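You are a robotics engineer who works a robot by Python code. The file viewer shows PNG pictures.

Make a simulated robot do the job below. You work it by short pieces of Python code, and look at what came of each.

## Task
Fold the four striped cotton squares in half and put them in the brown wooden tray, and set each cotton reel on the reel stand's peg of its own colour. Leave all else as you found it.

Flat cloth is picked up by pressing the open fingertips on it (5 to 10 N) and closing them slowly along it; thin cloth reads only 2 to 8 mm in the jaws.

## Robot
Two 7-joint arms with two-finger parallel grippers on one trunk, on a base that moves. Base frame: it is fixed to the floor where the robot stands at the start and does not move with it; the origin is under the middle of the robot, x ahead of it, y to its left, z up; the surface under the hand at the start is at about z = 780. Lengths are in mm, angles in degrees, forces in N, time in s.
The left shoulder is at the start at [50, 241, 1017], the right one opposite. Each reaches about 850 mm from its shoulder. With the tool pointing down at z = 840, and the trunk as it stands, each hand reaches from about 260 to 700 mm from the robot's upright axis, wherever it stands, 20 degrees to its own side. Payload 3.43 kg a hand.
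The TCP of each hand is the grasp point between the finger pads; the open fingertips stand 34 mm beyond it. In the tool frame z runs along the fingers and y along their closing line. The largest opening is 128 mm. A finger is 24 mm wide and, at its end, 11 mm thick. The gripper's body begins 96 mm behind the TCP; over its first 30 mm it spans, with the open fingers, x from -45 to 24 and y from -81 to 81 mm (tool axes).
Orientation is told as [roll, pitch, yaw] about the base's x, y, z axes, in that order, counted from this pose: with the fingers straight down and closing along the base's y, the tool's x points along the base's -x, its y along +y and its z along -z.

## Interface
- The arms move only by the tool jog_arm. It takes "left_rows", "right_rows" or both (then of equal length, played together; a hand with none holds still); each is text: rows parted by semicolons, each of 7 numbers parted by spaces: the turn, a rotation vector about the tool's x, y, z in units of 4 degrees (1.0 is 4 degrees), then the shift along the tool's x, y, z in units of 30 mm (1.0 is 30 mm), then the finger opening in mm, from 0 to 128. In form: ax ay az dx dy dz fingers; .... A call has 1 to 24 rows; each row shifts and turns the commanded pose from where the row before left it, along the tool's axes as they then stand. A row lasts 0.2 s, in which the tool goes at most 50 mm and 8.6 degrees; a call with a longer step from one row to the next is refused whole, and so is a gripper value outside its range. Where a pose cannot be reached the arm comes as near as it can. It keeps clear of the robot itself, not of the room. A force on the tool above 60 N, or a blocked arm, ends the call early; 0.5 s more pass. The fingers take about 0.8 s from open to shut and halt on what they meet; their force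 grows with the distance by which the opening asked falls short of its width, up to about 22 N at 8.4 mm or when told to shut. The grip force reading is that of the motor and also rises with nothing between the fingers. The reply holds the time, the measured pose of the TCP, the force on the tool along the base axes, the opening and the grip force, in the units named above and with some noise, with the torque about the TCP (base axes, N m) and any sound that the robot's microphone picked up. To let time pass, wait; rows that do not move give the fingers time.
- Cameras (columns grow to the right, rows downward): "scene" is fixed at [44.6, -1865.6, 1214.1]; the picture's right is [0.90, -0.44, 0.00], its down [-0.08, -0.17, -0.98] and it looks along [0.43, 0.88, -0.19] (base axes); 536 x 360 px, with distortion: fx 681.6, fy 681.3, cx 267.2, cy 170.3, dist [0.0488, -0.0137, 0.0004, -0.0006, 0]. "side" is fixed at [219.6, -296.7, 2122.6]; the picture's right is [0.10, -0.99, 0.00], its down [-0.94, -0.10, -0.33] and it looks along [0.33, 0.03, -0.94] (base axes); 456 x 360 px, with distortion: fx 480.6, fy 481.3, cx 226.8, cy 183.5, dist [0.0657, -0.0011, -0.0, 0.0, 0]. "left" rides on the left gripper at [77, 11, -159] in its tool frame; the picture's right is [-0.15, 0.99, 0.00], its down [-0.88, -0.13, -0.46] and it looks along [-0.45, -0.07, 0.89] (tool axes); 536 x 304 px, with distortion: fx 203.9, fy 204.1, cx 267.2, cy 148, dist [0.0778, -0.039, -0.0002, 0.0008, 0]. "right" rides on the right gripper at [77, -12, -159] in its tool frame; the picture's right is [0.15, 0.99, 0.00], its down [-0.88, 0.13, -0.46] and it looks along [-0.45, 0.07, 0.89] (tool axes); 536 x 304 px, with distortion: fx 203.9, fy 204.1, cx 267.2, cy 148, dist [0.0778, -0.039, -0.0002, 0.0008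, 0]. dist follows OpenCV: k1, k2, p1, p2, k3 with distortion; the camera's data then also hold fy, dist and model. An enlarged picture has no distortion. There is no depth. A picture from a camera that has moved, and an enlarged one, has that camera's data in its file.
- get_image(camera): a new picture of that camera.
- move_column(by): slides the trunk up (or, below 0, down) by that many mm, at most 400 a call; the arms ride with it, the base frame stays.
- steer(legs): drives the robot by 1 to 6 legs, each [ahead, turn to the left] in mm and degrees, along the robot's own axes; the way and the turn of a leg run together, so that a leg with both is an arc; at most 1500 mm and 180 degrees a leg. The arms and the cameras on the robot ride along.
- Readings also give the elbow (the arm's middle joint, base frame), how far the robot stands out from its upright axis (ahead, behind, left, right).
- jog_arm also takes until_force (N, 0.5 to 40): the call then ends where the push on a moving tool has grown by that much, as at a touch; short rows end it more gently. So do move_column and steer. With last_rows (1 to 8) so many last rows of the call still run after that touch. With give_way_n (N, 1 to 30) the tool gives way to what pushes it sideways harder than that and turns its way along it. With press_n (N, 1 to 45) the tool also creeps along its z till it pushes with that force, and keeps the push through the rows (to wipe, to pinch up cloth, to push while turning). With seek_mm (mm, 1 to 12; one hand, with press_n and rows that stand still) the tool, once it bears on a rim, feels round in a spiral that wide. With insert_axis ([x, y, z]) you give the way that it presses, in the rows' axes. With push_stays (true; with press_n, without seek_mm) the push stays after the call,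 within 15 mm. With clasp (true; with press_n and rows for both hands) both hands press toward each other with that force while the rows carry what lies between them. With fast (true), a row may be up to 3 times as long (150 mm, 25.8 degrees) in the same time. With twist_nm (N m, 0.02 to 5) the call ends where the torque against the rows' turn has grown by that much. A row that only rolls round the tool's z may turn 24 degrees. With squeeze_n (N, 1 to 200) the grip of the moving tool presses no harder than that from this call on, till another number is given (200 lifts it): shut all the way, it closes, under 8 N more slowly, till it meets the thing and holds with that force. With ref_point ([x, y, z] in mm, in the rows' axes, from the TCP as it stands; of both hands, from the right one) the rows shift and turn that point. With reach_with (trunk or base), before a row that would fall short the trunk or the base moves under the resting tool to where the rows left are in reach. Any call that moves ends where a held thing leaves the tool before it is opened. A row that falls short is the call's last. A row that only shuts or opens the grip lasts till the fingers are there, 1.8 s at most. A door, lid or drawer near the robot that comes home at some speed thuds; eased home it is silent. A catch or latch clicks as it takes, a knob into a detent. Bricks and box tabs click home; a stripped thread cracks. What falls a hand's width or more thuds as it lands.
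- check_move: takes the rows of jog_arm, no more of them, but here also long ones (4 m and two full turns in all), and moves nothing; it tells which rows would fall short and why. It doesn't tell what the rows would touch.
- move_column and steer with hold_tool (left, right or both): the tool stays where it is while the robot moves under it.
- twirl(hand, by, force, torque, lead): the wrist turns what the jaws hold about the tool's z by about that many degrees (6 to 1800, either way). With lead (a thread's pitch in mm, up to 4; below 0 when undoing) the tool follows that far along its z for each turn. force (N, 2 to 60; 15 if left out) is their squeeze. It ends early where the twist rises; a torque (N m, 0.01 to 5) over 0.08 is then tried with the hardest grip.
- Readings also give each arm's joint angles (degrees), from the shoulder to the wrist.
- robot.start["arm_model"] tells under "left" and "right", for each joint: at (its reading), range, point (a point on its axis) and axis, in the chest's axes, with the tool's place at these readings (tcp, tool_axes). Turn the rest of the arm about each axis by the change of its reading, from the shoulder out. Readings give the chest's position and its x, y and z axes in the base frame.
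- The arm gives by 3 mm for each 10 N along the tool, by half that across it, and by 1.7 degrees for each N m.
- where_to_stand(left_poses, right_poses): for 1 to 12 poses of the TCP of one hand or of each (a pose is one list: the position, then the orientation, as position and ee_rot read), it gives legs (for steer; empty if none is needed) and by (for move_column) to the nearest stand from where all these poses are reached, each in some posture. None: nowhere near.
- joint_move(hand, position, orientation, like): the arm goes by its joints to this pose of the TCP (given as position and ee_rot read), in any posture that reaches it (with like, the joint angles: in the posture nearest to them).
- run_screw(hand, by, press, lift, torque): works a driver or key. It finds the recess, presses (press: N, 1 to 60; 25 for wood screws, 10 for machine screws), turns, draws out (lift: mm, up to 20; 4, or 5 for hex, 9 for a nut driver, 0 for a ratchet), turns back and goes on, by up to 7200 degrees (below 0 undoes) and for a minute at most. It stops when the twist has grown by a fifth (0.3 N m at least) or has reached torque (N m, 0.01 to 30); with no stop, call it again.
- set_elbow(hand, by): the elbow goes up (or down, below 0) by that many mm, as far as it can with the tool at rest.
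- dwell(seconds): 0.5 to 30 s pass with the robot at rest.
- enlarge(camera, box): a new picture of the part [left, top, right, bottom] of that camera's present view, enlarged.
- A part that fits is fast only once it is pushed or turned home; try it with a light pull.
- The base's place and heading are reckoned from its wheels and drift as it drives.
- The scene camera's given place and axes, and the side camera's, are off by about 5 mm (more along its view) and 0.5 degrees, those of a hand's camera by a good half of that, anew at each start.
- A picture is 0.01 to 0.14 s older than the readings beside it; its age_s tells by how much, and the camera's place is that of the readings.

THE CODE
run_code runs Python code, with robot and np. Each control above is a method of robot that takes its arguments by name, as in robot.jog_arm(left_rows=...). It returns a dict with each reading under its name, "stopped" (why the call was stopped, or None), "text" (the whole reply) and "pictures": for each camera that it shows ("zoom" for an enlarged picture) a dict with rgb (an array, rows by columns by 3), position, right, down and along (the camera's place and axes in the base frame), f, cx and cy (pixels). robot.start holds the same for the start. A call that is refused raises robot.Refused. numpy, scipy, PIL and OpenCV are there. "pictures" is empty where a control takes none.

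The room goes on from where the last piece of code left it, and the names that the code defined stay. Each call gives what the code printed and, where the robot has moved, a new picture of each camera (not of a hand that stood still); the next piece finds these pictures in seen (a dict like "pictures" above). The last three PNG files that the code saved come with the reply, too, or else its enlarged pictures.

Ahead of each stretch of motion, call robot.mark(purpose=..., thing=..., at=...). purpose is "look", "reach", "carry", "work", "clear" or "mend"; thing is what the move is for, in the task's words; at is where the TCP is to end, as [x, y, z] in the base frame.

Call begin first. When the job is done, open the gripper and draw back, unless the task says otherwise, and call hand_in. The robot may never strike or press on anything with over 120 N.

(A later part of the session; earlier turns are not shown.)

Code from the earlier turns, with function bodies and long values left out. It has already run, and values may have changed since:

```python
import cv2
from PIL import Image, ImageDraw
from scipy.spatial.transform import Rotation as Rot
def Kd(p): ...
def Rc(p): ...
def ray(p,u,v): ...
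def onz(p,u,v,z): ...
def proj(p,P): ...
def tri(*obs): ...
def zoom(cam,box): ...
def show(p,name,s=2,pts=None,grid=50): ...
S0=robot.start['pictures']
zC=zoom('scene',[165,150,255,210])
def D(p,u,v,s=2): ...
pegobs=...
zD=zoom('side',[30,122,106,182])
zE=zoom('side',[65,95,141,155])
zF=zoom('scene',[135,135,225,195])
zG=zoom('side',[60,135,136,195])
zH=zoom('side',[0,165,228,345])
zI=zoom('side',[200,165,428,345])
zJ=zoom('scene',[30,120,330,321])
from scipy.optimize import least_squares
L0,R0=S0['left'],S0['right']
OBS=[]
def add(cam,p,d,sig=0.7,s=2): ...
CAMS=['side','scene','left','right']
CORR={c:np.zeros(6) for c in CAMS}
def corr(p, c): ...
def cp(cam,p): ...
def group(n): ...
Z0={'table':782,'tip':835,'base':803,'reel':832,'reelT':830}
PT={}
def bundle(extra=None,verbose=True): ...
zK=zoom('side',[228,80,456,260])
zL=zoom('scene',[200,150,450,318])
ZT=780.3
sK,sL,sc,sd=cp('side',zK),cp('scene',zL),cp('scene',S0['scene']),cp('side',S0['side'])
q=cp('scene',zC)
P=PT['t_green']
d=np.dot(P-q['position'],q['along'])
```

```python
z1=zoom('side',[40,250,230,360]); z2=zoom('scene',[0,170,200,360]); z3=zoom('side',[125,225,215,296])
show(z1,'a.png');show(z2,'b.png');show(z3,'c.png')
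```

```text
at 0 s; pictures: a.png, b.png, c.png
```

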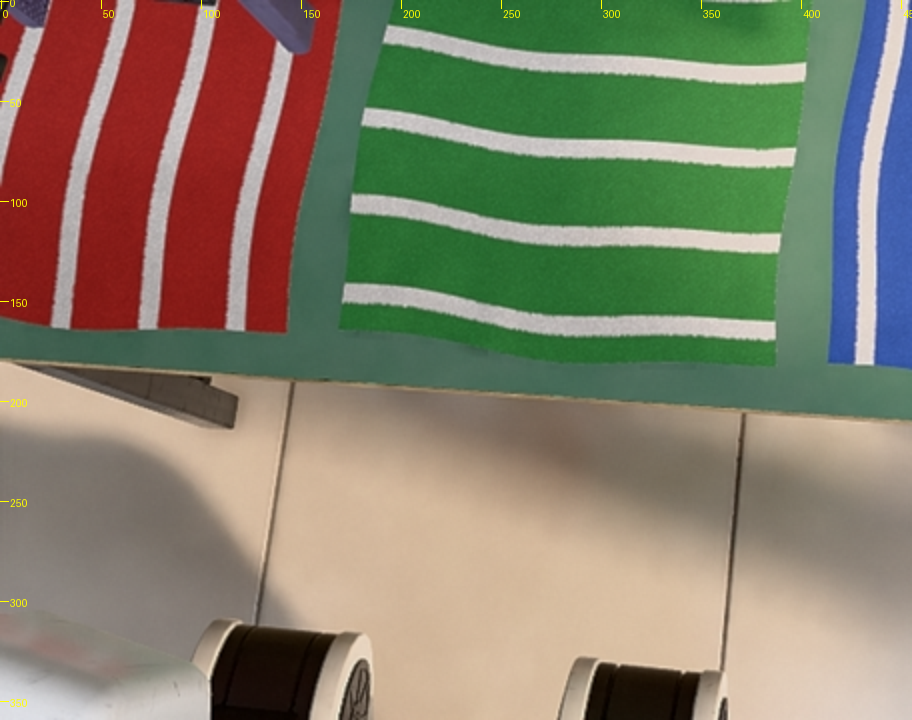

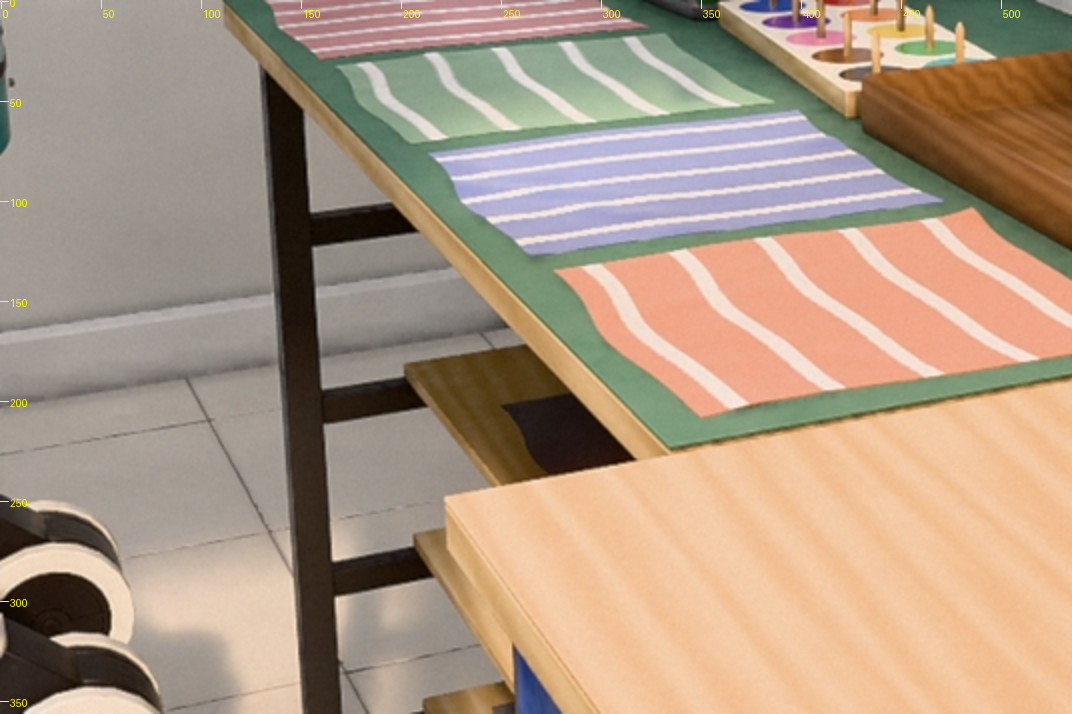

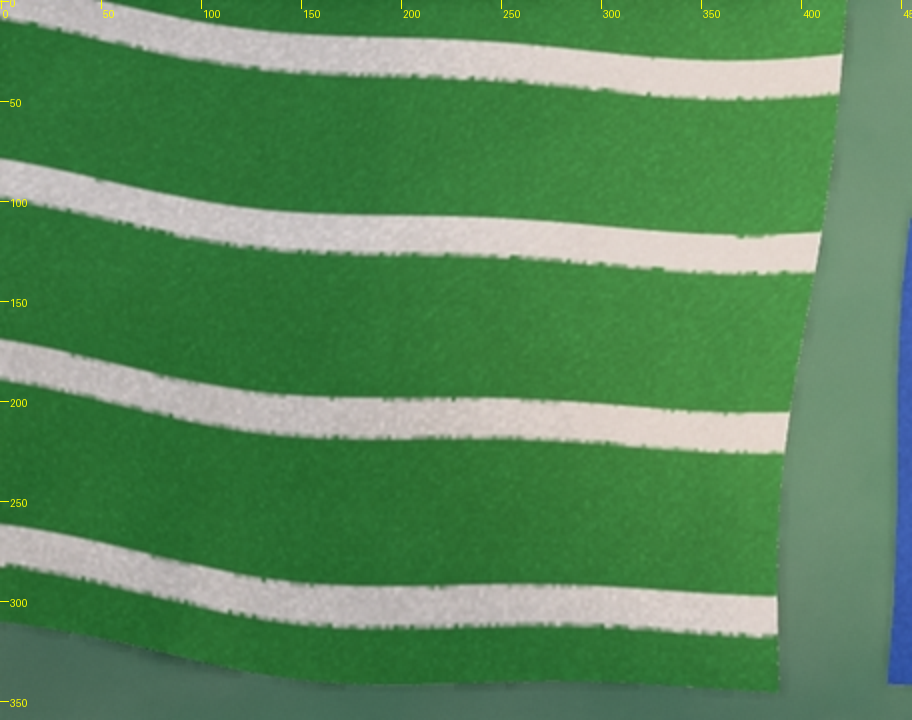

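```python
q1,q2=cp('side',z1),cp('scene',z2)
print('left knee',tri(D(q1,360,633),D(q2,134,610)))
print('right knee',tri(D(q1,720,672),D(q2,170,760)))
print('leg L foot',onz(*D(q1,234,428),0),onz(*D(q1,238,395),0))
qI=cp('side',zI)
print('leg R foot',onz(*D(qI,563,636),0),onz(*D(qI,563,606),0))
o,w=ray(*D(q2,404,364)); print('low shelf',[o+w*(y-o[1])/w[1] for y in (200,250)])
o,w=ray(*D(q2,8,100)); print('hip',[o+w*(y-o[1])/w[1] for y in (-100,0,100)])
AM=robot.start['arm_model']
def fk(h,q):
    m=AM[h];R=np.eye(3);t=np.zeros(3);pts=[]
    for i in range(7):
        p=np.array(m['point'][i]);a=np.array(m['axis'][i]);a=a/np.linalg.norm(a)
        pts.append(R@p+t)
        Ri=Rot.from_rotvec(a*np.radians(q[i]-m['at'][i])).as_matrix()
        t=R@(p-Ri@p)+t;R=R@Ri
    return R@np.array(m['tcp'])+t,R@np.array(m['tool_axes']).T,pts
for h in AM:
    p=np.array(AM[h]['point']);print(h,np.linalg.norm(p[3]-p[1]),np.linalg.norm(p[5]-p[3]),np.linalg.norm(p[5]-AM[h]['tcp']))
    for e in (2,20,40,76):
        q=list(AM[h]['at']);q[3]=e;_,_,pp=fk(h,q);print(e,np.linalg.norm(pp[5]-pp[1]))
RD=np.diag([-1.,1,-1])
def ori(r,p,y): return Rot.from_euler('xyz',[r,p,y],degrees=True).as_matrix()@RD
def eul(R): return Rot.from_matrix(R@RD.T).as_euler('xyz',degrees=True)
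def RX(a): return Rot.from_euler('x',a,degrees=True).as_matrix()
def RY(a): return Rot.from_euler('y',a,degrees=True).as_matrix()
def RZ(a): return Rot.from_euler('z',a,degrees=True).as_matrix()
ST=dict(robot.start)
def pose(h): return np.array(ST[h+'_position'],float),ori(*ST[h+'_ee_rot'])
print(robot.where_to_stand(left_poses=[[490,10,815,0,0,90],[500,-270,815,0,0,90],[509,-547,815,0,0,90]],right_poses=[[490,-190,815,0,0,-90],[500,-470,815,0,0,-90],[509,-747,815,0,0,-90]])['text'])
```

```text
left knee (array([199. ,  79.9, 363.6]), [0.4088902719423616, 0.40889027194237526])
right knee (array([ 195.9, -177.8,  365.3]), [2.7877178651626813, 2.787717865162673])
leg L foot [353.1 298.3   0. ] [381.5 300.2   0. ]
leg R foot [ 386.1 -765.9    0. ] [ 416.7 -765.3    0. ]
low shelf [array([432.4, 200. , 483.8]), array([441.7, 250. , 466.1])]
hip [array([ 133.4, -100. ,  809.4]), array([138.3,   0. , 786.5]), array([143.3, 100. , 763.5])]
left 310.64753338792184 300.7143827621153 236.00021186431167
2 610.6602582981673
20 607.7240883766716
40 586.9315147289863
76 505.35031523595757
right 310.5698794152453 300.6197930942006 236.0000847457475
2 610.4766736772004
20 607.5790062438202
40 586.8333757306538
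76 505.34321933755604
legs: None
by: None
at 0 s; pictures: scene, side
```

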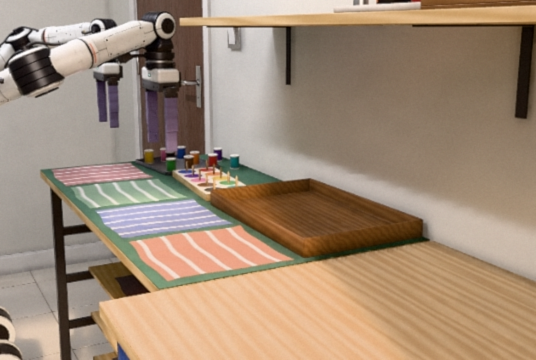

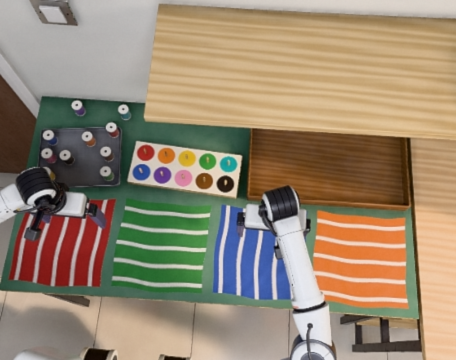

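```python
from scipy.spatial.transform import Slerp
def mkrows(p0,R0,seq):
    out=[];p,R=np.array(p0,float),R0
    for P,Q,g in seq:
        a=np.degrees(Rot.from_matrix(R.T@Q).as_rotvec())/4; d=R.T@(np.array(P)-p)/30
        out.append(' '.join('%.4f'%x for x in (*a,*d))+' %.1f'%g); p,R=np.array(P,float),Q
    return '; '.join(out)
def chk(L=None,Rr=None):
    kw={}
    if L: kw['left_rows']=mkrows(*pose('left'),L)
    if Rr: kw['right_rows']=mkrows(*pose('right'),Rr)
    return robot.check_move(**kw)['text']
for sep in (190,200,210,220):
    print(sep,chk([([482,183+sep/2,830],ori(0,0,90),44)],[([482,183-sep/2,830],ori(0,0,-90),44)]))
print('left outer',chk([([482,283,900],ori(0,0,120),44),([482,283,830],ori(0,0,270),44)],[([490,-100,900],ori(0,0,-45),44),([482,83,830],ori(0,0,-90),44)]))
print('right outer',chk([([482,283,900],ori(0,0,45),44),([482,283,830],ori(0,0,90),44)],[([490,-100,900],ori(0,0,-120),44),([482,83,830],ori(0,0,-270),44)]))
def sh(b,side): 
    return np.array([b[0],b[1],0])+RZ(b[2])@np.array([50,241*side,1017])
tasks={'red':[(482,283,1051),(482,83,1051)],'green':[(491,7,1051),(491,-193,1051)],'blue':[(500,-269,1051),(500,-469,1051)],'orange':[(509,-547,1051),(509,-747,1051)],
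'trayL':[(861-191,-360,1110),(861-191,-560,1110)],'trayLfar':[(921-207,-360,1090),(921-207,-560,1090)],'trayC':[(861-191,-440,1110),(861-191,-640,1110)],'trayR':[(921-207,-520,1090),(921-207,-720,1090)]}
for b in [(120,-250),(120,-300),(120,-350),(100,-350),(120,-400)]:
    s=''
    for k,(a,c) in tasks.items():
        v=[(max(np.linalg.norm(sh((*b,h),1)-a),np.linalg.norm(sh((*b,h),-1)-c)),h) for h in range(-50,51,2)]
        ok=[h for d,h in v if d<580]
        s+=' %s %.0f@%d%s'%(k,*min(v),(min(ok),max(ok)) if ok else '')
    print(b,s)
```

```text
190 every row is in reach
200 every row is in reach
210 every row is in reach
220 every row is in reach
left outer every row is in reach
right outer every row is in reach
(120, -250)  red 547@32(24, 40) green 386@14(-48, 50) blue 382@-10(-50, 50) orange 536@-30(-40, -18) trayL 570@-12(-16, -10) trayLfar 603@-12 trayC 602@-18 trayR 673@-20
(120, -300)  red 586@34 green 407@18(-36, 50) blue 368@-6(-50, 50) orange 503@-26(-44, -6) trayL 551@-10(-16, -4) trayLfar 591@-10 trayC 580@-14(-14, -14) trayR 649@-18
(120, -350)  red 626@36 green 432@22(-22, 50) blue 362@-2(-50, 50) orange 470@-24(-50, 8) trayL 542@-6(-16, 2) trayLfar 578@-6(-6, -6) trayC 561@-12(-16, -8) trayR 629@-16
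(100, -350)  red 634@36 green 451@22(-16, 50) blue 381@-2(-50, 50) orange 487@-22(-44, 2) trayL 560@-6(-12, -2) trayLfar 596@-6 trayC 580@-12 trayR 645@-14
(120, -400)  red 666@38 green 465@26(-8, 50) blue 365@2(-50, 50) orange 442@-20(-50, 20) trayL 532@-4(-14, 8) trayLfar 572@-4(-4, -2) trayC 548@-8(-16, -2) trayR 608@-12
at 0 s; pictures: scene, side
```

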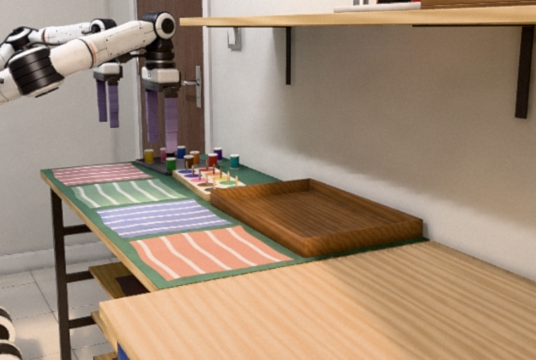

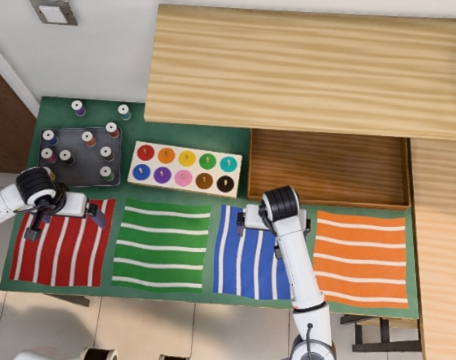

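```python
for sep in (120,150,170,180):
    print(sep,chk([([482,183+sep/2,830],ori(0,0,90),44)],[([482,183-sep/2,830],ori(0,0,-90),44)]))
z4=zoom('side',[5,165,115,252]); q=cp('side',z4)
pl,Rl=pose('left')
pts=[pl+Rl@np.array(v) for v in ([77,11,-159],[97,11,-159],[117,11,-159],[0,64,34],[0,-64,34],[0,0,-236])]
show(z4,'a.png',pts=proj(q,pts))
z5=zoom('scene',[60,5,210,160]); q=cp('scene',z5); pr,Rr=pose('right')
pts+= [pr+Rr@np.array(v) for v in ([77,-12,-159],[97,-12,-159],[117,-12,-159],[12,64,34],[12,-64,34],[-12,-75,34],[12,-75,34],[0,0,-236],[0,0,-286])]
show(z5,'b.png',pts=proj(q,pts))
```

```text
120 right hand would fall short: row 1 (row 1: the arm would meet the robot's body; short by 7.0 mm and 1.0 degrees; the last pose is in reach with the trunk moved by 50.0 mm; with reach_with the robot looks for a place from which the rows are in reach)
150 every row is in reach
170 every row is in reach
180 every row is in reach
at 0 s; pictures: scene, side, a.png, b.png
```

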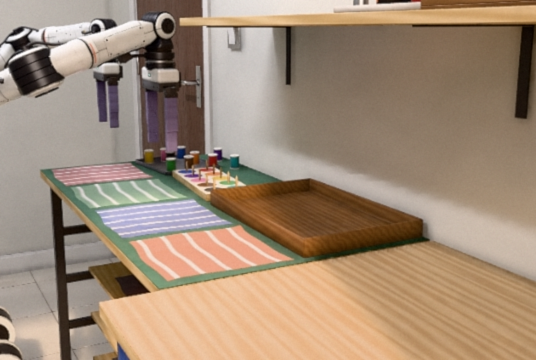

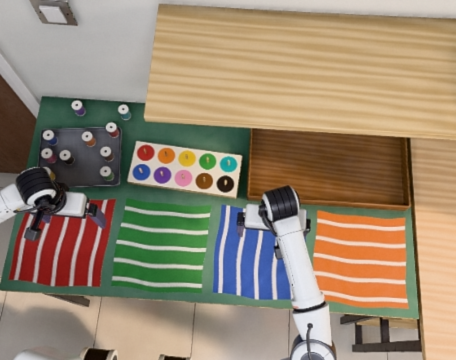

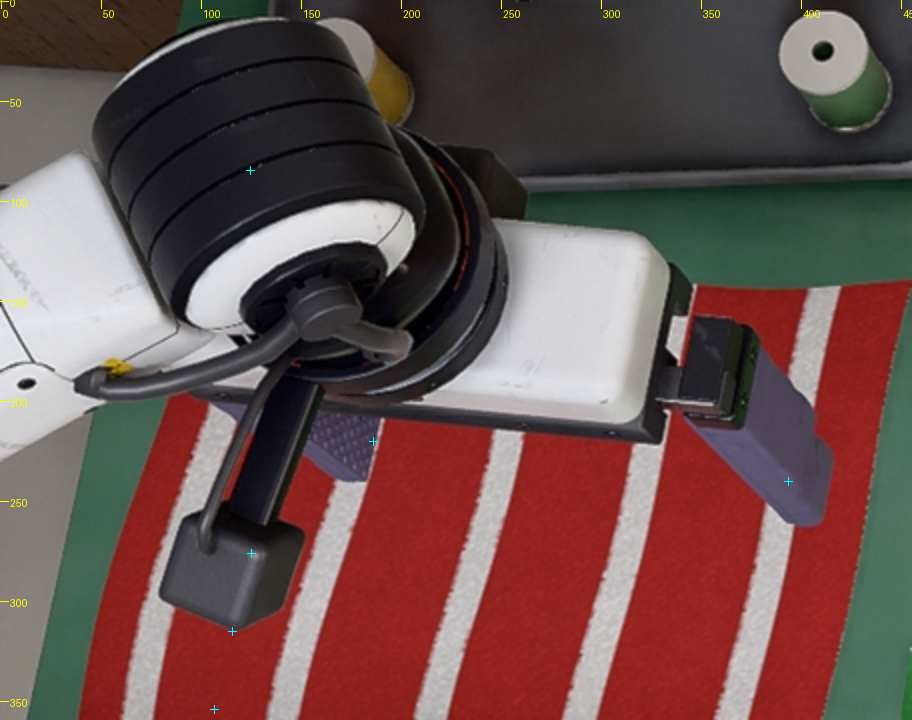

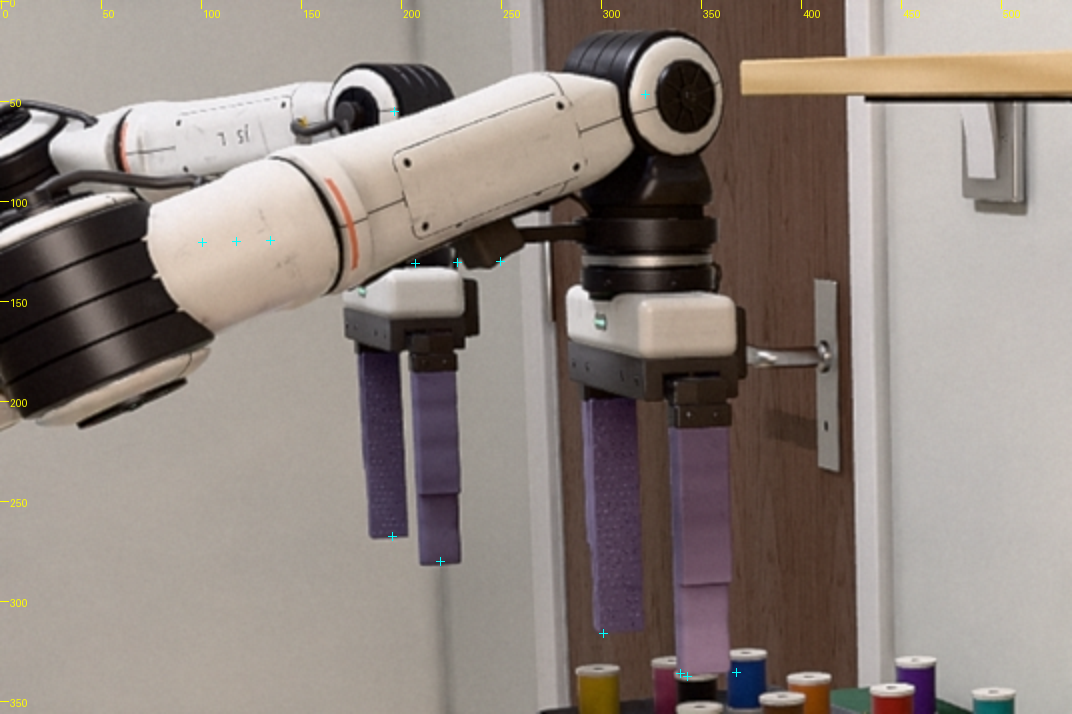

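```python
def tipcorners(h,w=128):
    p,R=pose(h)
    return {(sx,sy,o):p+R@np.array([12*sx,sy*(w/2+o*11),34]) for sx in(1,-1) for sy in(1,-1) for o in (0,1)}
z6=zoom('side',[40,180,116,240]); z7=zoom('scene',[92,102,182,162]); z8=zoom('side',[215,195,291,255])
TL,TR=tipcorners('left'),tipcorners('right')
show(z6,'a.png',pts=proj(cp('side',z6),list(TL.values())))
show(z7,'b.png',pts=proj(cp('scene',z7),list(TL.values())+list(TR.values())))
show(z8,'c.png',pts=proj(cp('side',z8),list(TR.values())))
```

```text
at 0 s; pictures: a.png, b.png, c.png
```

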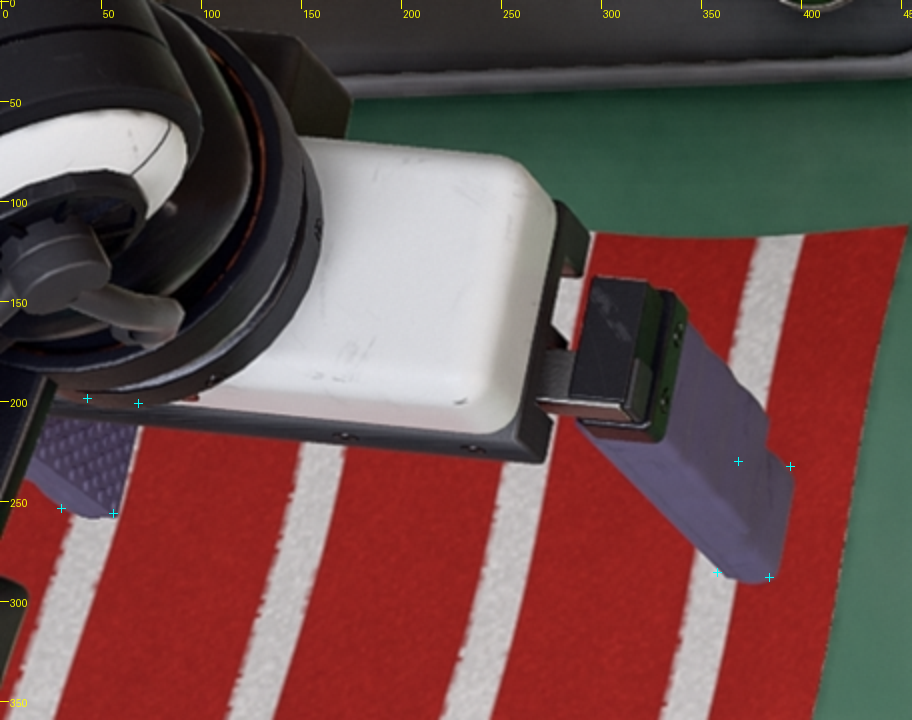

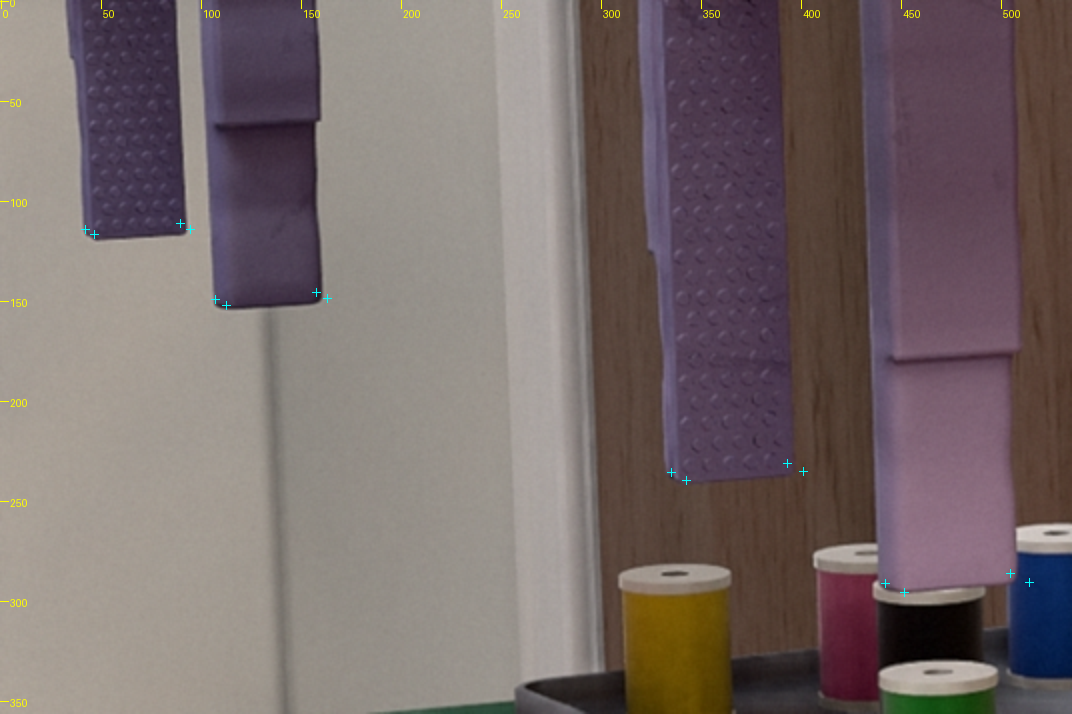

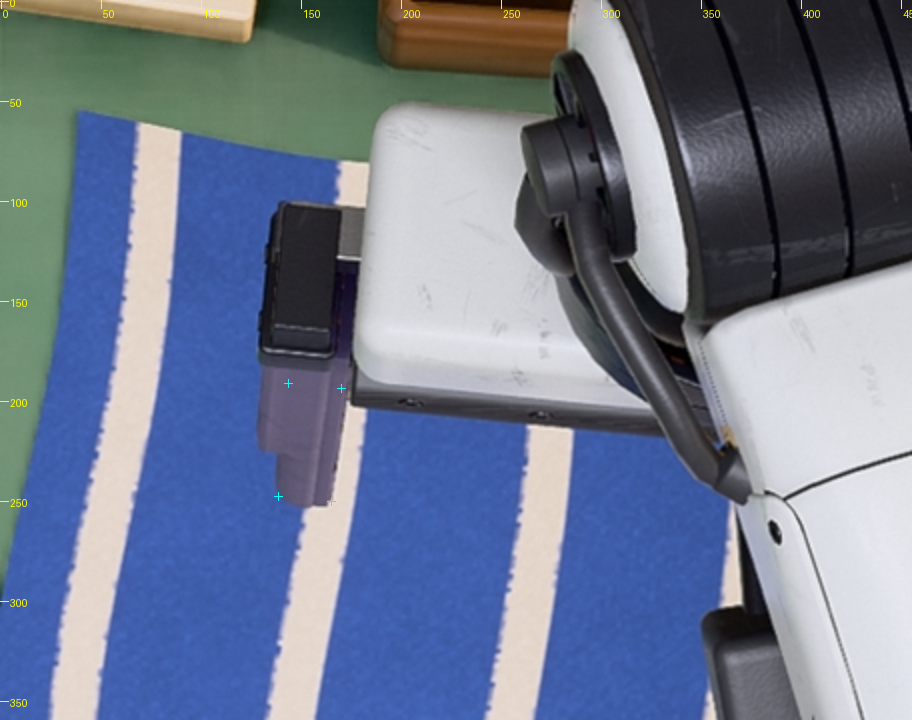

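```python
FIX={}
def addfix(name,P,cam,p,off,sig=1.5):
    uv=proj(cp(cam,p),P)[0]+np.array(off)/2
    OBS.append((name,cam,p,uv[0],uv[1],sig)); FIX[name]=np.array(P); PT[name]=np.array(P)
addfix('f1',TL[(1,-1,1)],'side',z6,(5,8)); addfix('f2',TL[(1,1,0)],'side',z6,(4,8)); addfix('f3',TR[(1,1,0)],'side',z8,(0,8))
addfix('f1',TL[(1,-1,1)],'scene',z7,(-2,3)); addfix('f2',TL[(1,1,0)],'scene',z7,(-2,4)); addfix('f3',TR[(1,1,0)],'scene',z7,(-7,3)); addfix('f4',TR[(1,-1,1)],'scene',z7,(-6,1))
ex=lambda C,Z,P: np.concatenate([(P[k]-FIX[k])/.7 for k in FIX])
OBS[:]=[o for o in OBS if not(o[0]=='c_green_FL' and o[1]=='right')]
bundle(ex)
for n in sorted(PT): print(n,PT[n],end='; ')
def topview(p,z,x0,x1,y0,y1,s=2.0):
    xs=np.arange(x1,x0,-1/s); ys=np.arange(y1,y0,-1/s)
    X,Y=np.meshgrid(xs,ys,indexing='ij'); P=np.stack([X.ravel(),Y.ravel(),np.full(X.size,z)],1)
    K,d=Kd(p); c=(P-p['position'])@Rc(p).T; x=c[:,0]/c[:,2]; y=c[:,1]/c[:,2]; r2=x*x+y*y
    k=1+d[0]*r2+d[1]*r2*r2; xd=x*k+2*d[2]*x*y+d[3]*(r2+2*x*x); yd=y*k+d[2]*(r2+2*y*y)+2*d[3]*x*y
    U=(K[0,0]*xd+K[0,2]); V=(K[1,1]*yd+K[1,2]); bad=(c[:,2]<=0)|(r2>2.6); U[bad]=-9; V[bad]=-9
    return cv2.remap(p['rgb'],U.reshape(X.shape).astype('f4'),V.reshape(X.shape).astype('f4'),cv2.INTER_CUBIC)
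def savetop(p,z,x0,x1,y0,y1,name,s=2.0,pts=None,step=50):
    im=Image.fromarray(topview(p,z,x0,x1,y0,y1,s)); d=ImageDraw.Draw(im)
    for x in range(int(np.ceil(x0/step))*step,int(x1),step):
        d.text((2,(x1-x)*s-5),str(x),fill=(255,255,0))
        for y in range(int(np.ceil(y0/step))*step,int(y1),step):
            U,V=(y1-y)*s,(x1-x)*s; d.line([(U-3,V),(U+3,V)],fill=(255,255,0)); d.line([(U,V-3),(U,V+3)],fill=(255,255,0))
    for y in range(int(np.ceil(y0/step))*step,int(y1),step): d.text(((y1-y)*s-10,2),str(y),fill=(255,255,0))
    if pts is not None:
        for P in pts:
            U,V=(y1-P[1])*s,(x1-P[0])*s; d.ellipse([U-3,V-3,U+3,V+3],outline=(0,255,255))
    im.save(name)
savetop(cp('side',zH),781,330,660,-260,330,'a.png',pts=[PT[k] for k in PT if k.startswith('c_')])
savetop(cp('side',zI),781,330,660,-800,-210,'b.png',pts=[PT[k] for k in PT if k.startswith('c_')])
savetop(cp('left',L0),781,330,660,-260,330,'c.png',pts=[PT[k] for k in PT if k.startswith('c_')])
```

```text
side [0.22, -0.26, -0.22, -0.47, -1.35, 4.43]
scene [0.61, -0.21, -0.08, 1.79, -0.57, -0.82]
left [0.02, -0.08, 0.09, 1.71, 1.14, -2.78]
right [0.07, -0.05, -0.01, -1.01, -0.03, 0.94]
{'table': np.float64(781.0), 'tip': np.float64(832.5), 'base': np.float64(801.3), 'reel': np.float64(825.3), 'reelT': np.float64(821.2)} rms 0.3276834529453372
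b_black [ 681.  -250.2  801.3]; b_blue [692.8  -2.7 801.3]; b_brown [ 684.  -188.3  801.2]; b_green [ 745.8 -191.4  801.2]; b_orange [751.9 -67.4 801.3]; b_pink [ 686.9 -126.4  801.3]; b_purple [689.9 -64.5 801.4]; b_red [754.7  -5.8 801.3]; b_teal [ 742.9 -253.2  801.3]; b_yellow [ 748.9 -129.4  801.3]; c_blue_FL [ 625.3 -245.3  781. ]; c_blue_FR [ 628.4 -491.4  780.9]; c_blue_NL [ 374.  -246.2  781. ]; c_blue_NR [ 378.6 -492.3  781. ]; c_green_FL [615.7  33.  781. ]; c_green_FR [ 618.5 -216.3  781.1]; c_green_NL [365.4  31.  781. ]; c_green_NR [ 369.6 -215.7  780.9]; c_orange_FL [ 635.5 -521.3  781.1]; c_orange_FR [ 637.8 -770.9  781. ]; c_orange_NL [ 382.2 -524.2  781. ]; c_orange_NR [ 386.3 -771.5  780.9]; c_red_FL [609.3 306.6 781. ]; c_red_FR [610.3  62.3 781. ]; c_red_NL [356.5 309.1 780.9]; c_red_NR [359.4  61.  781. ]; f1 [484.6  33.2 939.4]; f2 [484.6 172.5 939. ]; f3 [ 494.2 -312.   948.6]; f4 [ 494.4 -451.1  948.8]; r_black [714.8 218.9 825.2]; r_blue [772.2 279.4 825.2]; r_brown [738.1 105.2 825.4]; r_green [676.9  94.7 825.3]; r_orange [779.8 167.4 825.2]; r_pink [714.5 271.5 825.3]; r_purple [880.  219.1 821.2]; r_red [816.1 103.3 825.3]; r_teal [880.6  78.5 821.2]; r_yellow [657.2 262.5 825.3]; t_black [ 681.  -250.2  832.4]; t_blue [692.9  -2.7 832.5]; t_brown [ 684.  -188.4  832.5]; t_green [ 745.8 -191.4  832.5]; t_orange [751.9 -67.4 832.6]; t_pink [ 686.9 -126.4  832.4]; t_purple [689.9 -64.6 832.5]; t_red [754.7  -5.8 832.6]; t_teal [ 742.9 -253.2  832.5]; t_yellow [ 748.9 -129.4  832.5];
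at 0 s; pictures: a.png, b.png, c.png
```

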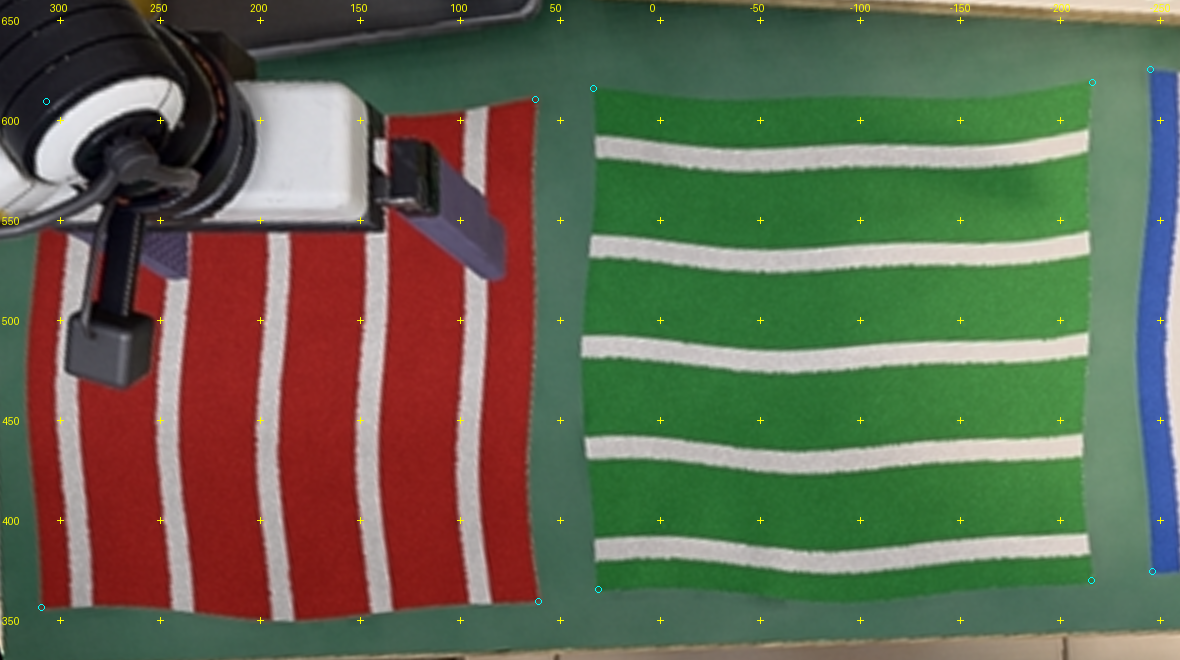

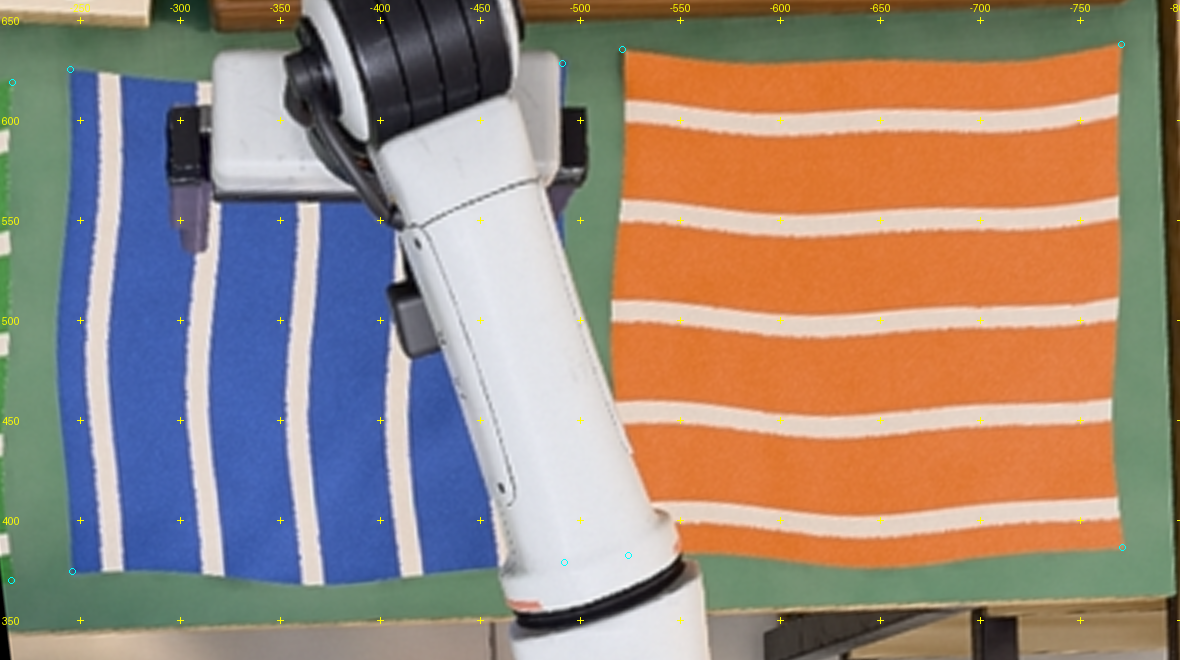

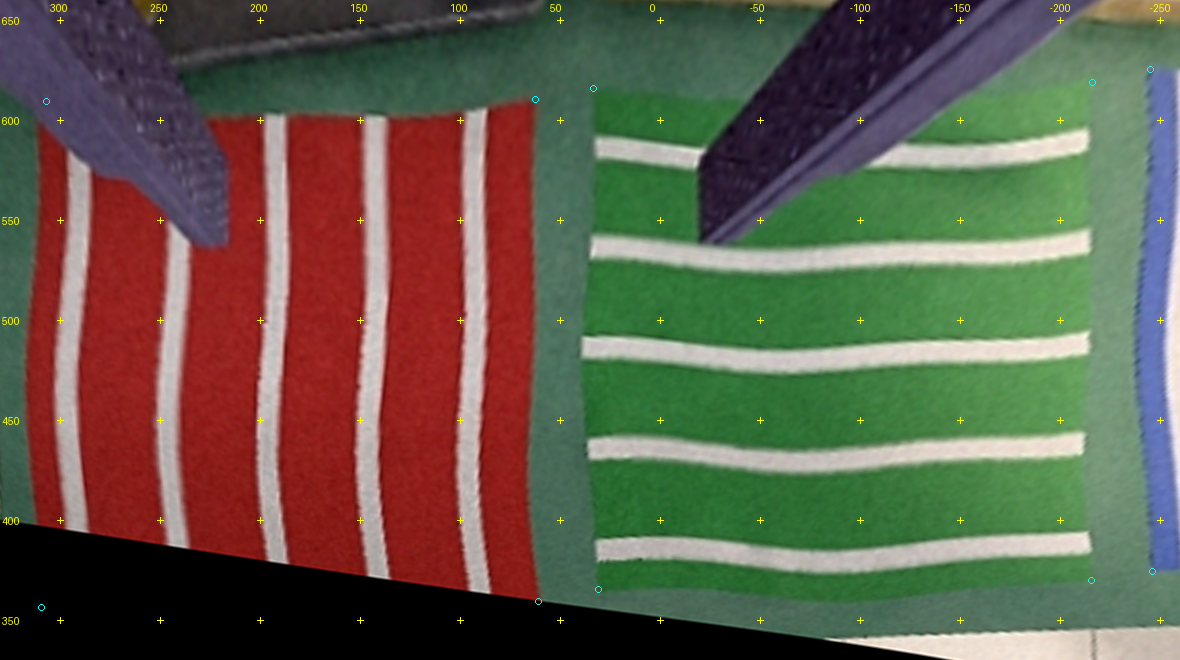

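```python
from scipy.interpolate import PchipInterpolator
DR={'R':np.eye(3),'t':np.zeros(3)}   # world = R*told + t
def t2w(P): return DR['R']@np.array(P,float)+DR['t']
def w2t(P): return DR['R'].T@(np.array(P,float)-DR['t'])
def wpose(h):
    p,R=pose(h); return t2w(p),DR['R']@R
def hp(h,p):
    q=cp(h,p); q['position']=t2w(q['position'])
    for k in('right','down','along'): q[k]=DR['R']@q[k]
    return q
GR={'left':128.,'right':128.}
LOG=[]
def upd(r,quiet=False):
    for k,v in r.items():
        if k not in('pictures','text'): ST[k]=v
    LOG.append(r)
    if not quiet:
        print('t',r.get('t'),'stopped:',r.get('stopped'))
        for h in('left','right'):
            if h+'_position' in r:
                p,R=wpose(h); print(' ',h,p,eul(R),'F',r.get(h+'_force'),'w',r.get(h+'_width'),r.get(h+'_grasp_force'),'q',r.get(h+'_joint angles'),'el',r.get(h+'_elbow'))
        for k in r:
            if k not in robot.start and k!='text': print('  ',k,r[k])
        print('  base',r.get('robot x, y, heading'),'chest',r.get('chest position'))
    return r
def curve(h,wps,start=None):
    # wps: (t,P,R,g) in world frame, t in (0,1]
    p0,R0_=start if start else wpose(h)
    ts=[0]+[w[0] for w in wps]; Ps=[p0]+[np.array(w[1],float) for w in wps]; Rs=[R0_]+[w[2] for w in wps]; gs=[GR[h]]+[w[3] for w in wps]
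    fp=PchipInterpolator(ts,np.array(Ps)); fr=Slerp(ts,Rot.from_matrix(np.array(Rs)))
    return lambda t:(fp(t),fr(min(max(t,0),1)).as_matrix(),float(np.interp(t,ts,gs)))
def ease(n):
    v=np.ones(n); 
    if n>=4: v[0]=v[-1]=.4; 
    if n>=7: v[1]=v[-2]=.8
    return np.cumsum(v)/v.sum()
def plan(L=None,R=None,vmax=42,wmax=8.2,nmin=1):
    fs={h:curve(h,w) for h,w in(('left',L),('right',R)) if w}
    for n in range(nmin,200):
        ts=ease(n); ok=True; seqs={}
        for h,f in fs.items():
            s=[f(0)]+[f(t) for t in ts]; seqs[h]=s[1:]
            for a,b in zip(s,s[1:]):
                if np.linalg.norm(a[0]-b[0])>vmax or np.degrees(Rot.from_matrix(a[1].T@b[1]).magnitude())>wmax: ok=False;break
            if not ok: break
        if ok: return seqs
def runseq(seqs,check=True,dry=False,quiet=False,**kw):
    n=len(next(iter(seqs.values()))); k=int(np.ceil(n/24)); cuts=np.linspace(0,n,k+1).astype(int)
    if check or dry:
        idx=np.unique(np.linspace(0,n-1,min(n,24)).astype(int))
        t=robot.check_move(**{h+'_rows':mkrows(*wpose(h),[s[i] for i in idx]) for h,s in seqs.items()})['text']
        if dry or 'every row is in reach' not in t:
            print('CHECK',n,t)
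            if dry: return None
            raise RuntimeError('not in reach')
    for a,b in zip(cuts,cuts[1:]):
        r=robot.jog_arm(**{h+'_rows':mkrows(*wpose(h),s[a:b]) for h,s in seqs.items()},**kw)
        upd(r,quiet or (b<n and not r['stopped']))
        for h,s in seqs.items(): GR[h]=s[b-1][2]
        if r['stopped']: break
    return r
def go(L=None,R=None,vmax=42,wmax=8.2,nmin=1,**kw): return runseq(plan(L,R,vmax,wmax,nmin),**kw)
def mark(purpose,thing,P): robot.mark(purpose=purpose,thing=thing,at=[float(round(x,1)) for x in w2t(P)])
ZT=780.5
OL,OR=ori(0,0,90.5),ori(0,0,-89.5)
mark('reach','red striped cotton square',[482,295,823])
go(L=[(.75,[482,297,870],OL,42),(1,[482,296,823],OL,42)],R=[(.75,[484,60,875],OR,42),(1,[483.5,78,823],OR,42)])
```

```text
t 5.2 stopped: None
  left [481.9 296.2 822.5] [ 0.2  0.1 90.7] F [0.2, -0.1, 0.6] w 42.1 0.1 q [116.7, 50.8, -119.5, 96.0, -74.0, 80.5, -49.9] el [241.0, 471.0, 1103.0]
  right [484.1  78.3 823.4] [ -0.2   0.  -89.7] F [-0.4, 1.1, 1.5] w 42.1 0.1 q [110.4, -8.4, -113.9, 62.9, -58.8, 77.2, -26.9] el [338.0, -178.0, 1116.0]
   left joints allow a turn about the tool's z of [120.0, -230.0]
   right joints allow a turn about the tool's z of [140.0, -150.0]
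  base [-1.7, 3.1, 0.2] chest [-0.0, -0.0, 1017.7]
at 5 s; pictures: scene, right, left, side
```

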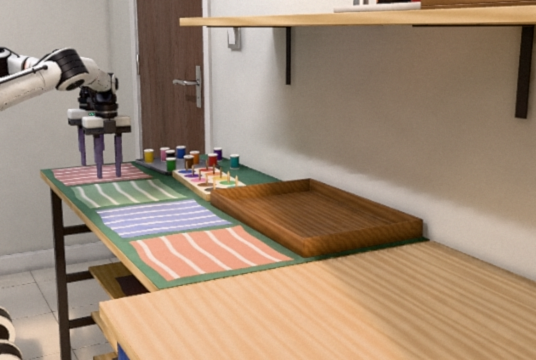

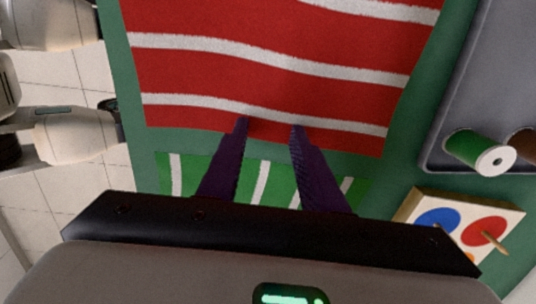

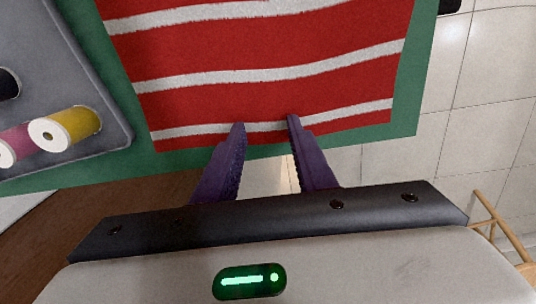

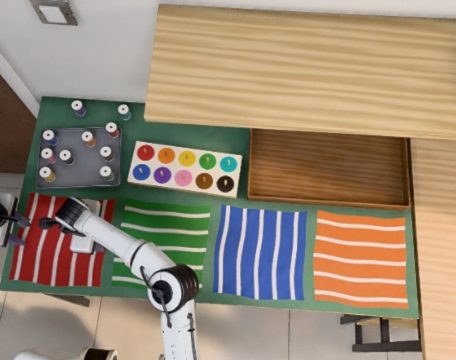

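```python
Lp,Rp=hp('left',seen['left']),hp('right',seen['right'])
a=topview(Lp,781,330,660,30,340); b=topview(Rp,781,330,660,30,340)
Image.fromarray(np.hstack([a,b])).save('a.png')
for n,p,u,v in [('L FL',Lp,153.5,153),('L NL',Lp,391,122),('R NR',Rp,146,126.5),('R FR',Rp,381,158)]: print(n,onz(p,u,v,781))
zI2=zoom('side',[200,165,428,345]); savetop(cp('side',zI2),781,330,660,-800,-210,'b.png',pts=[PT[k] for k in PT if k.startswith('c_')])
zY=zoom('side',[30,135,106,195]); zb=zoom('right',[0,0,200,200])
show(zb,'c.png')
L1,R1=seen['left'],seen['right']
```

```text
L FL [609.2 310.7 781. ]
L NL [352.5 308.8 781. ]
R NR [359.2  58.6 781. ]
R FR [613.6  60.4 781. ]
at 5 s; pictures: a.png, b.png, c.png
```

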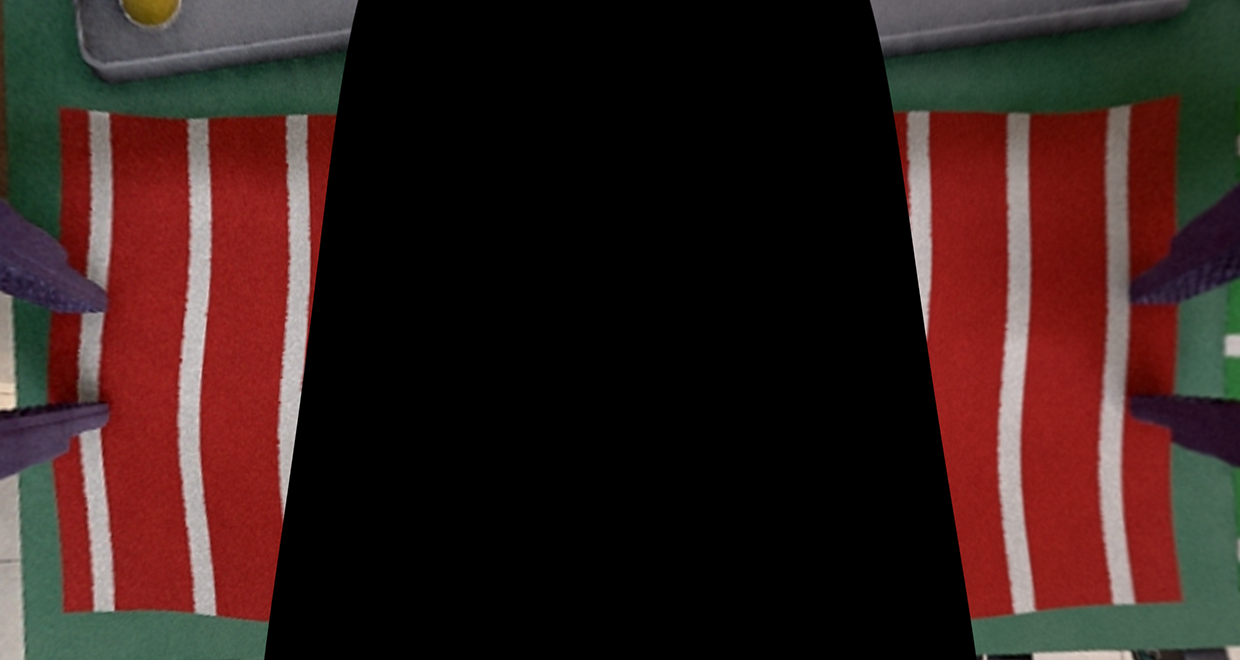

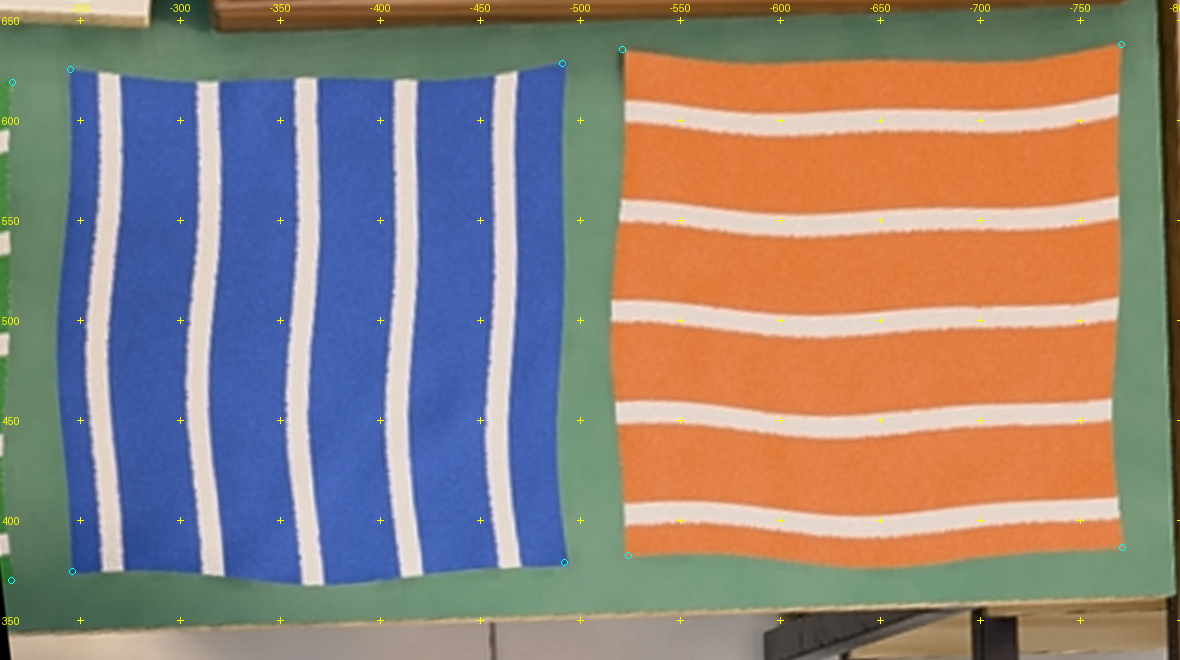

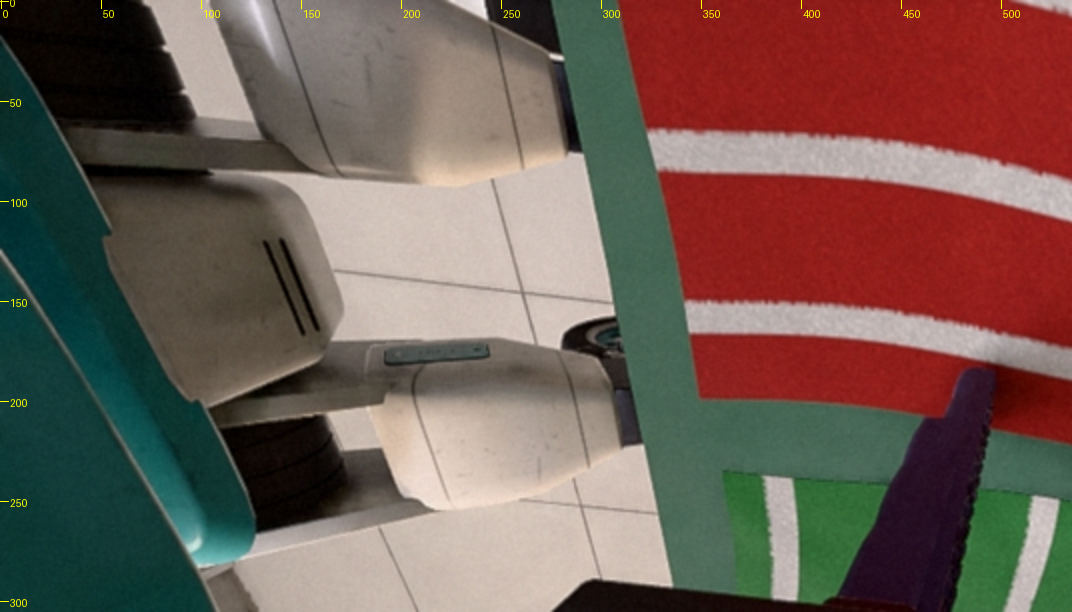

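```python
def pinch(n=7,g0=42):
    gs=[g0,g0]+list(np.linspace(g0,0,8)[1:])+[0,0]
    rows='; '.join('0 0 0 0 0 0 %.1f'%g for g in gs)
    r=upd(robot.jog_arm(left_rows=rows,right_rows=rows,press_n=n)); GR['left']=GR['right']=0.
    return r
mark('work','red striped cotton square',[482,296,814])
r=pinch(); print(r['text'])
za=zoom('scene',[50,130,150,197]); show(za,'a.png')
```

```text
t 9.2 stopped: None
  left [482.  295.5 815.5] [-0.2  0.1 90.6] F [-0.2, 1.4, 5.8] w 0.0 17.1 q [115.8, 51.0, -119.5, 96.4, -75.0, 79.5, -49.6] el [242.0, 471.0, 1099.0]
  right [483.5  77.9 815.1] [  0.2   0.1 -89.8] F [-1.0, 0.9, 7.4] w 0.0 17.0 q [109.8, -8.3, -114.4, 63.7, -59.6, 76.0, -26.3] el [339.0, -178.0, 1113.0]
   left_mean force [-0.43, 0.48, 4.75]
   right_mean force [-0.29, 1.26, 3.95]
   left joints allow a turn about the tool's z of [120.0, -220.0]
   right joints allow a turn about the tool's z of [140.0, -150.0]
  base [-1.7, 3.1, 0.2] chest [-0.7, -0.2, 1017.7]
t: 9.2
left_position: [482.0, 295.5, 815.5]
left_ee_rot: [-0.2, 0.1, 90.6]
left_force: [-0.2, 1.4, 5.8]
left_mean force: [-0.43, 0.48, 4.75]
left_moment: [0.02, 0.11, -0.07]
left_width: 0.0
left_grasp_force: 17.1
left_joint angles: [115.8, 51.0, -119.5, 96.4, -75.0, 79.5, -49.6]
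left_elbow: [242.0, 471.0, 1099.0]
right_position: [483.5, 77.9, 815.1]
right_ee_rot: [0.2, 0.1, -89.8]
right_force: [-1.0, 0.9, 7.4]
right_mean force: [-0.29, 1.26, 3.95]
right_moment: [-0.31, -0.12, 0.01]
right_width: 0.0
right_grasp_force: 17.0
right_joint angles: [109.8, -8.3, -114.4, 63.7, -59.6, 76.0, -26.3]
right_elbow: [339.0, -178.0, 1113.0]
left joints allow a turn about the tool's z of: [120.0, -220.0]
right joints allow a turn about the tool's z of: [140.0, -150.0]
trunk travel left (down, up): [-188.0, 213.0]
robot x, y, heading: [-1.7, 3.1, 0.2]
stands out: [550.0, 280.0, 540.0, 300.0]
chest position: [-0.7, -0.2, 1017.7]
chest axes: [[1.0, 0.0, 0.001], [0.0, 1.0, 0.0003], [-0.001, -0.0003, 1.0]]
at 9 s; pictures: scene, right, left, side, a.png
```

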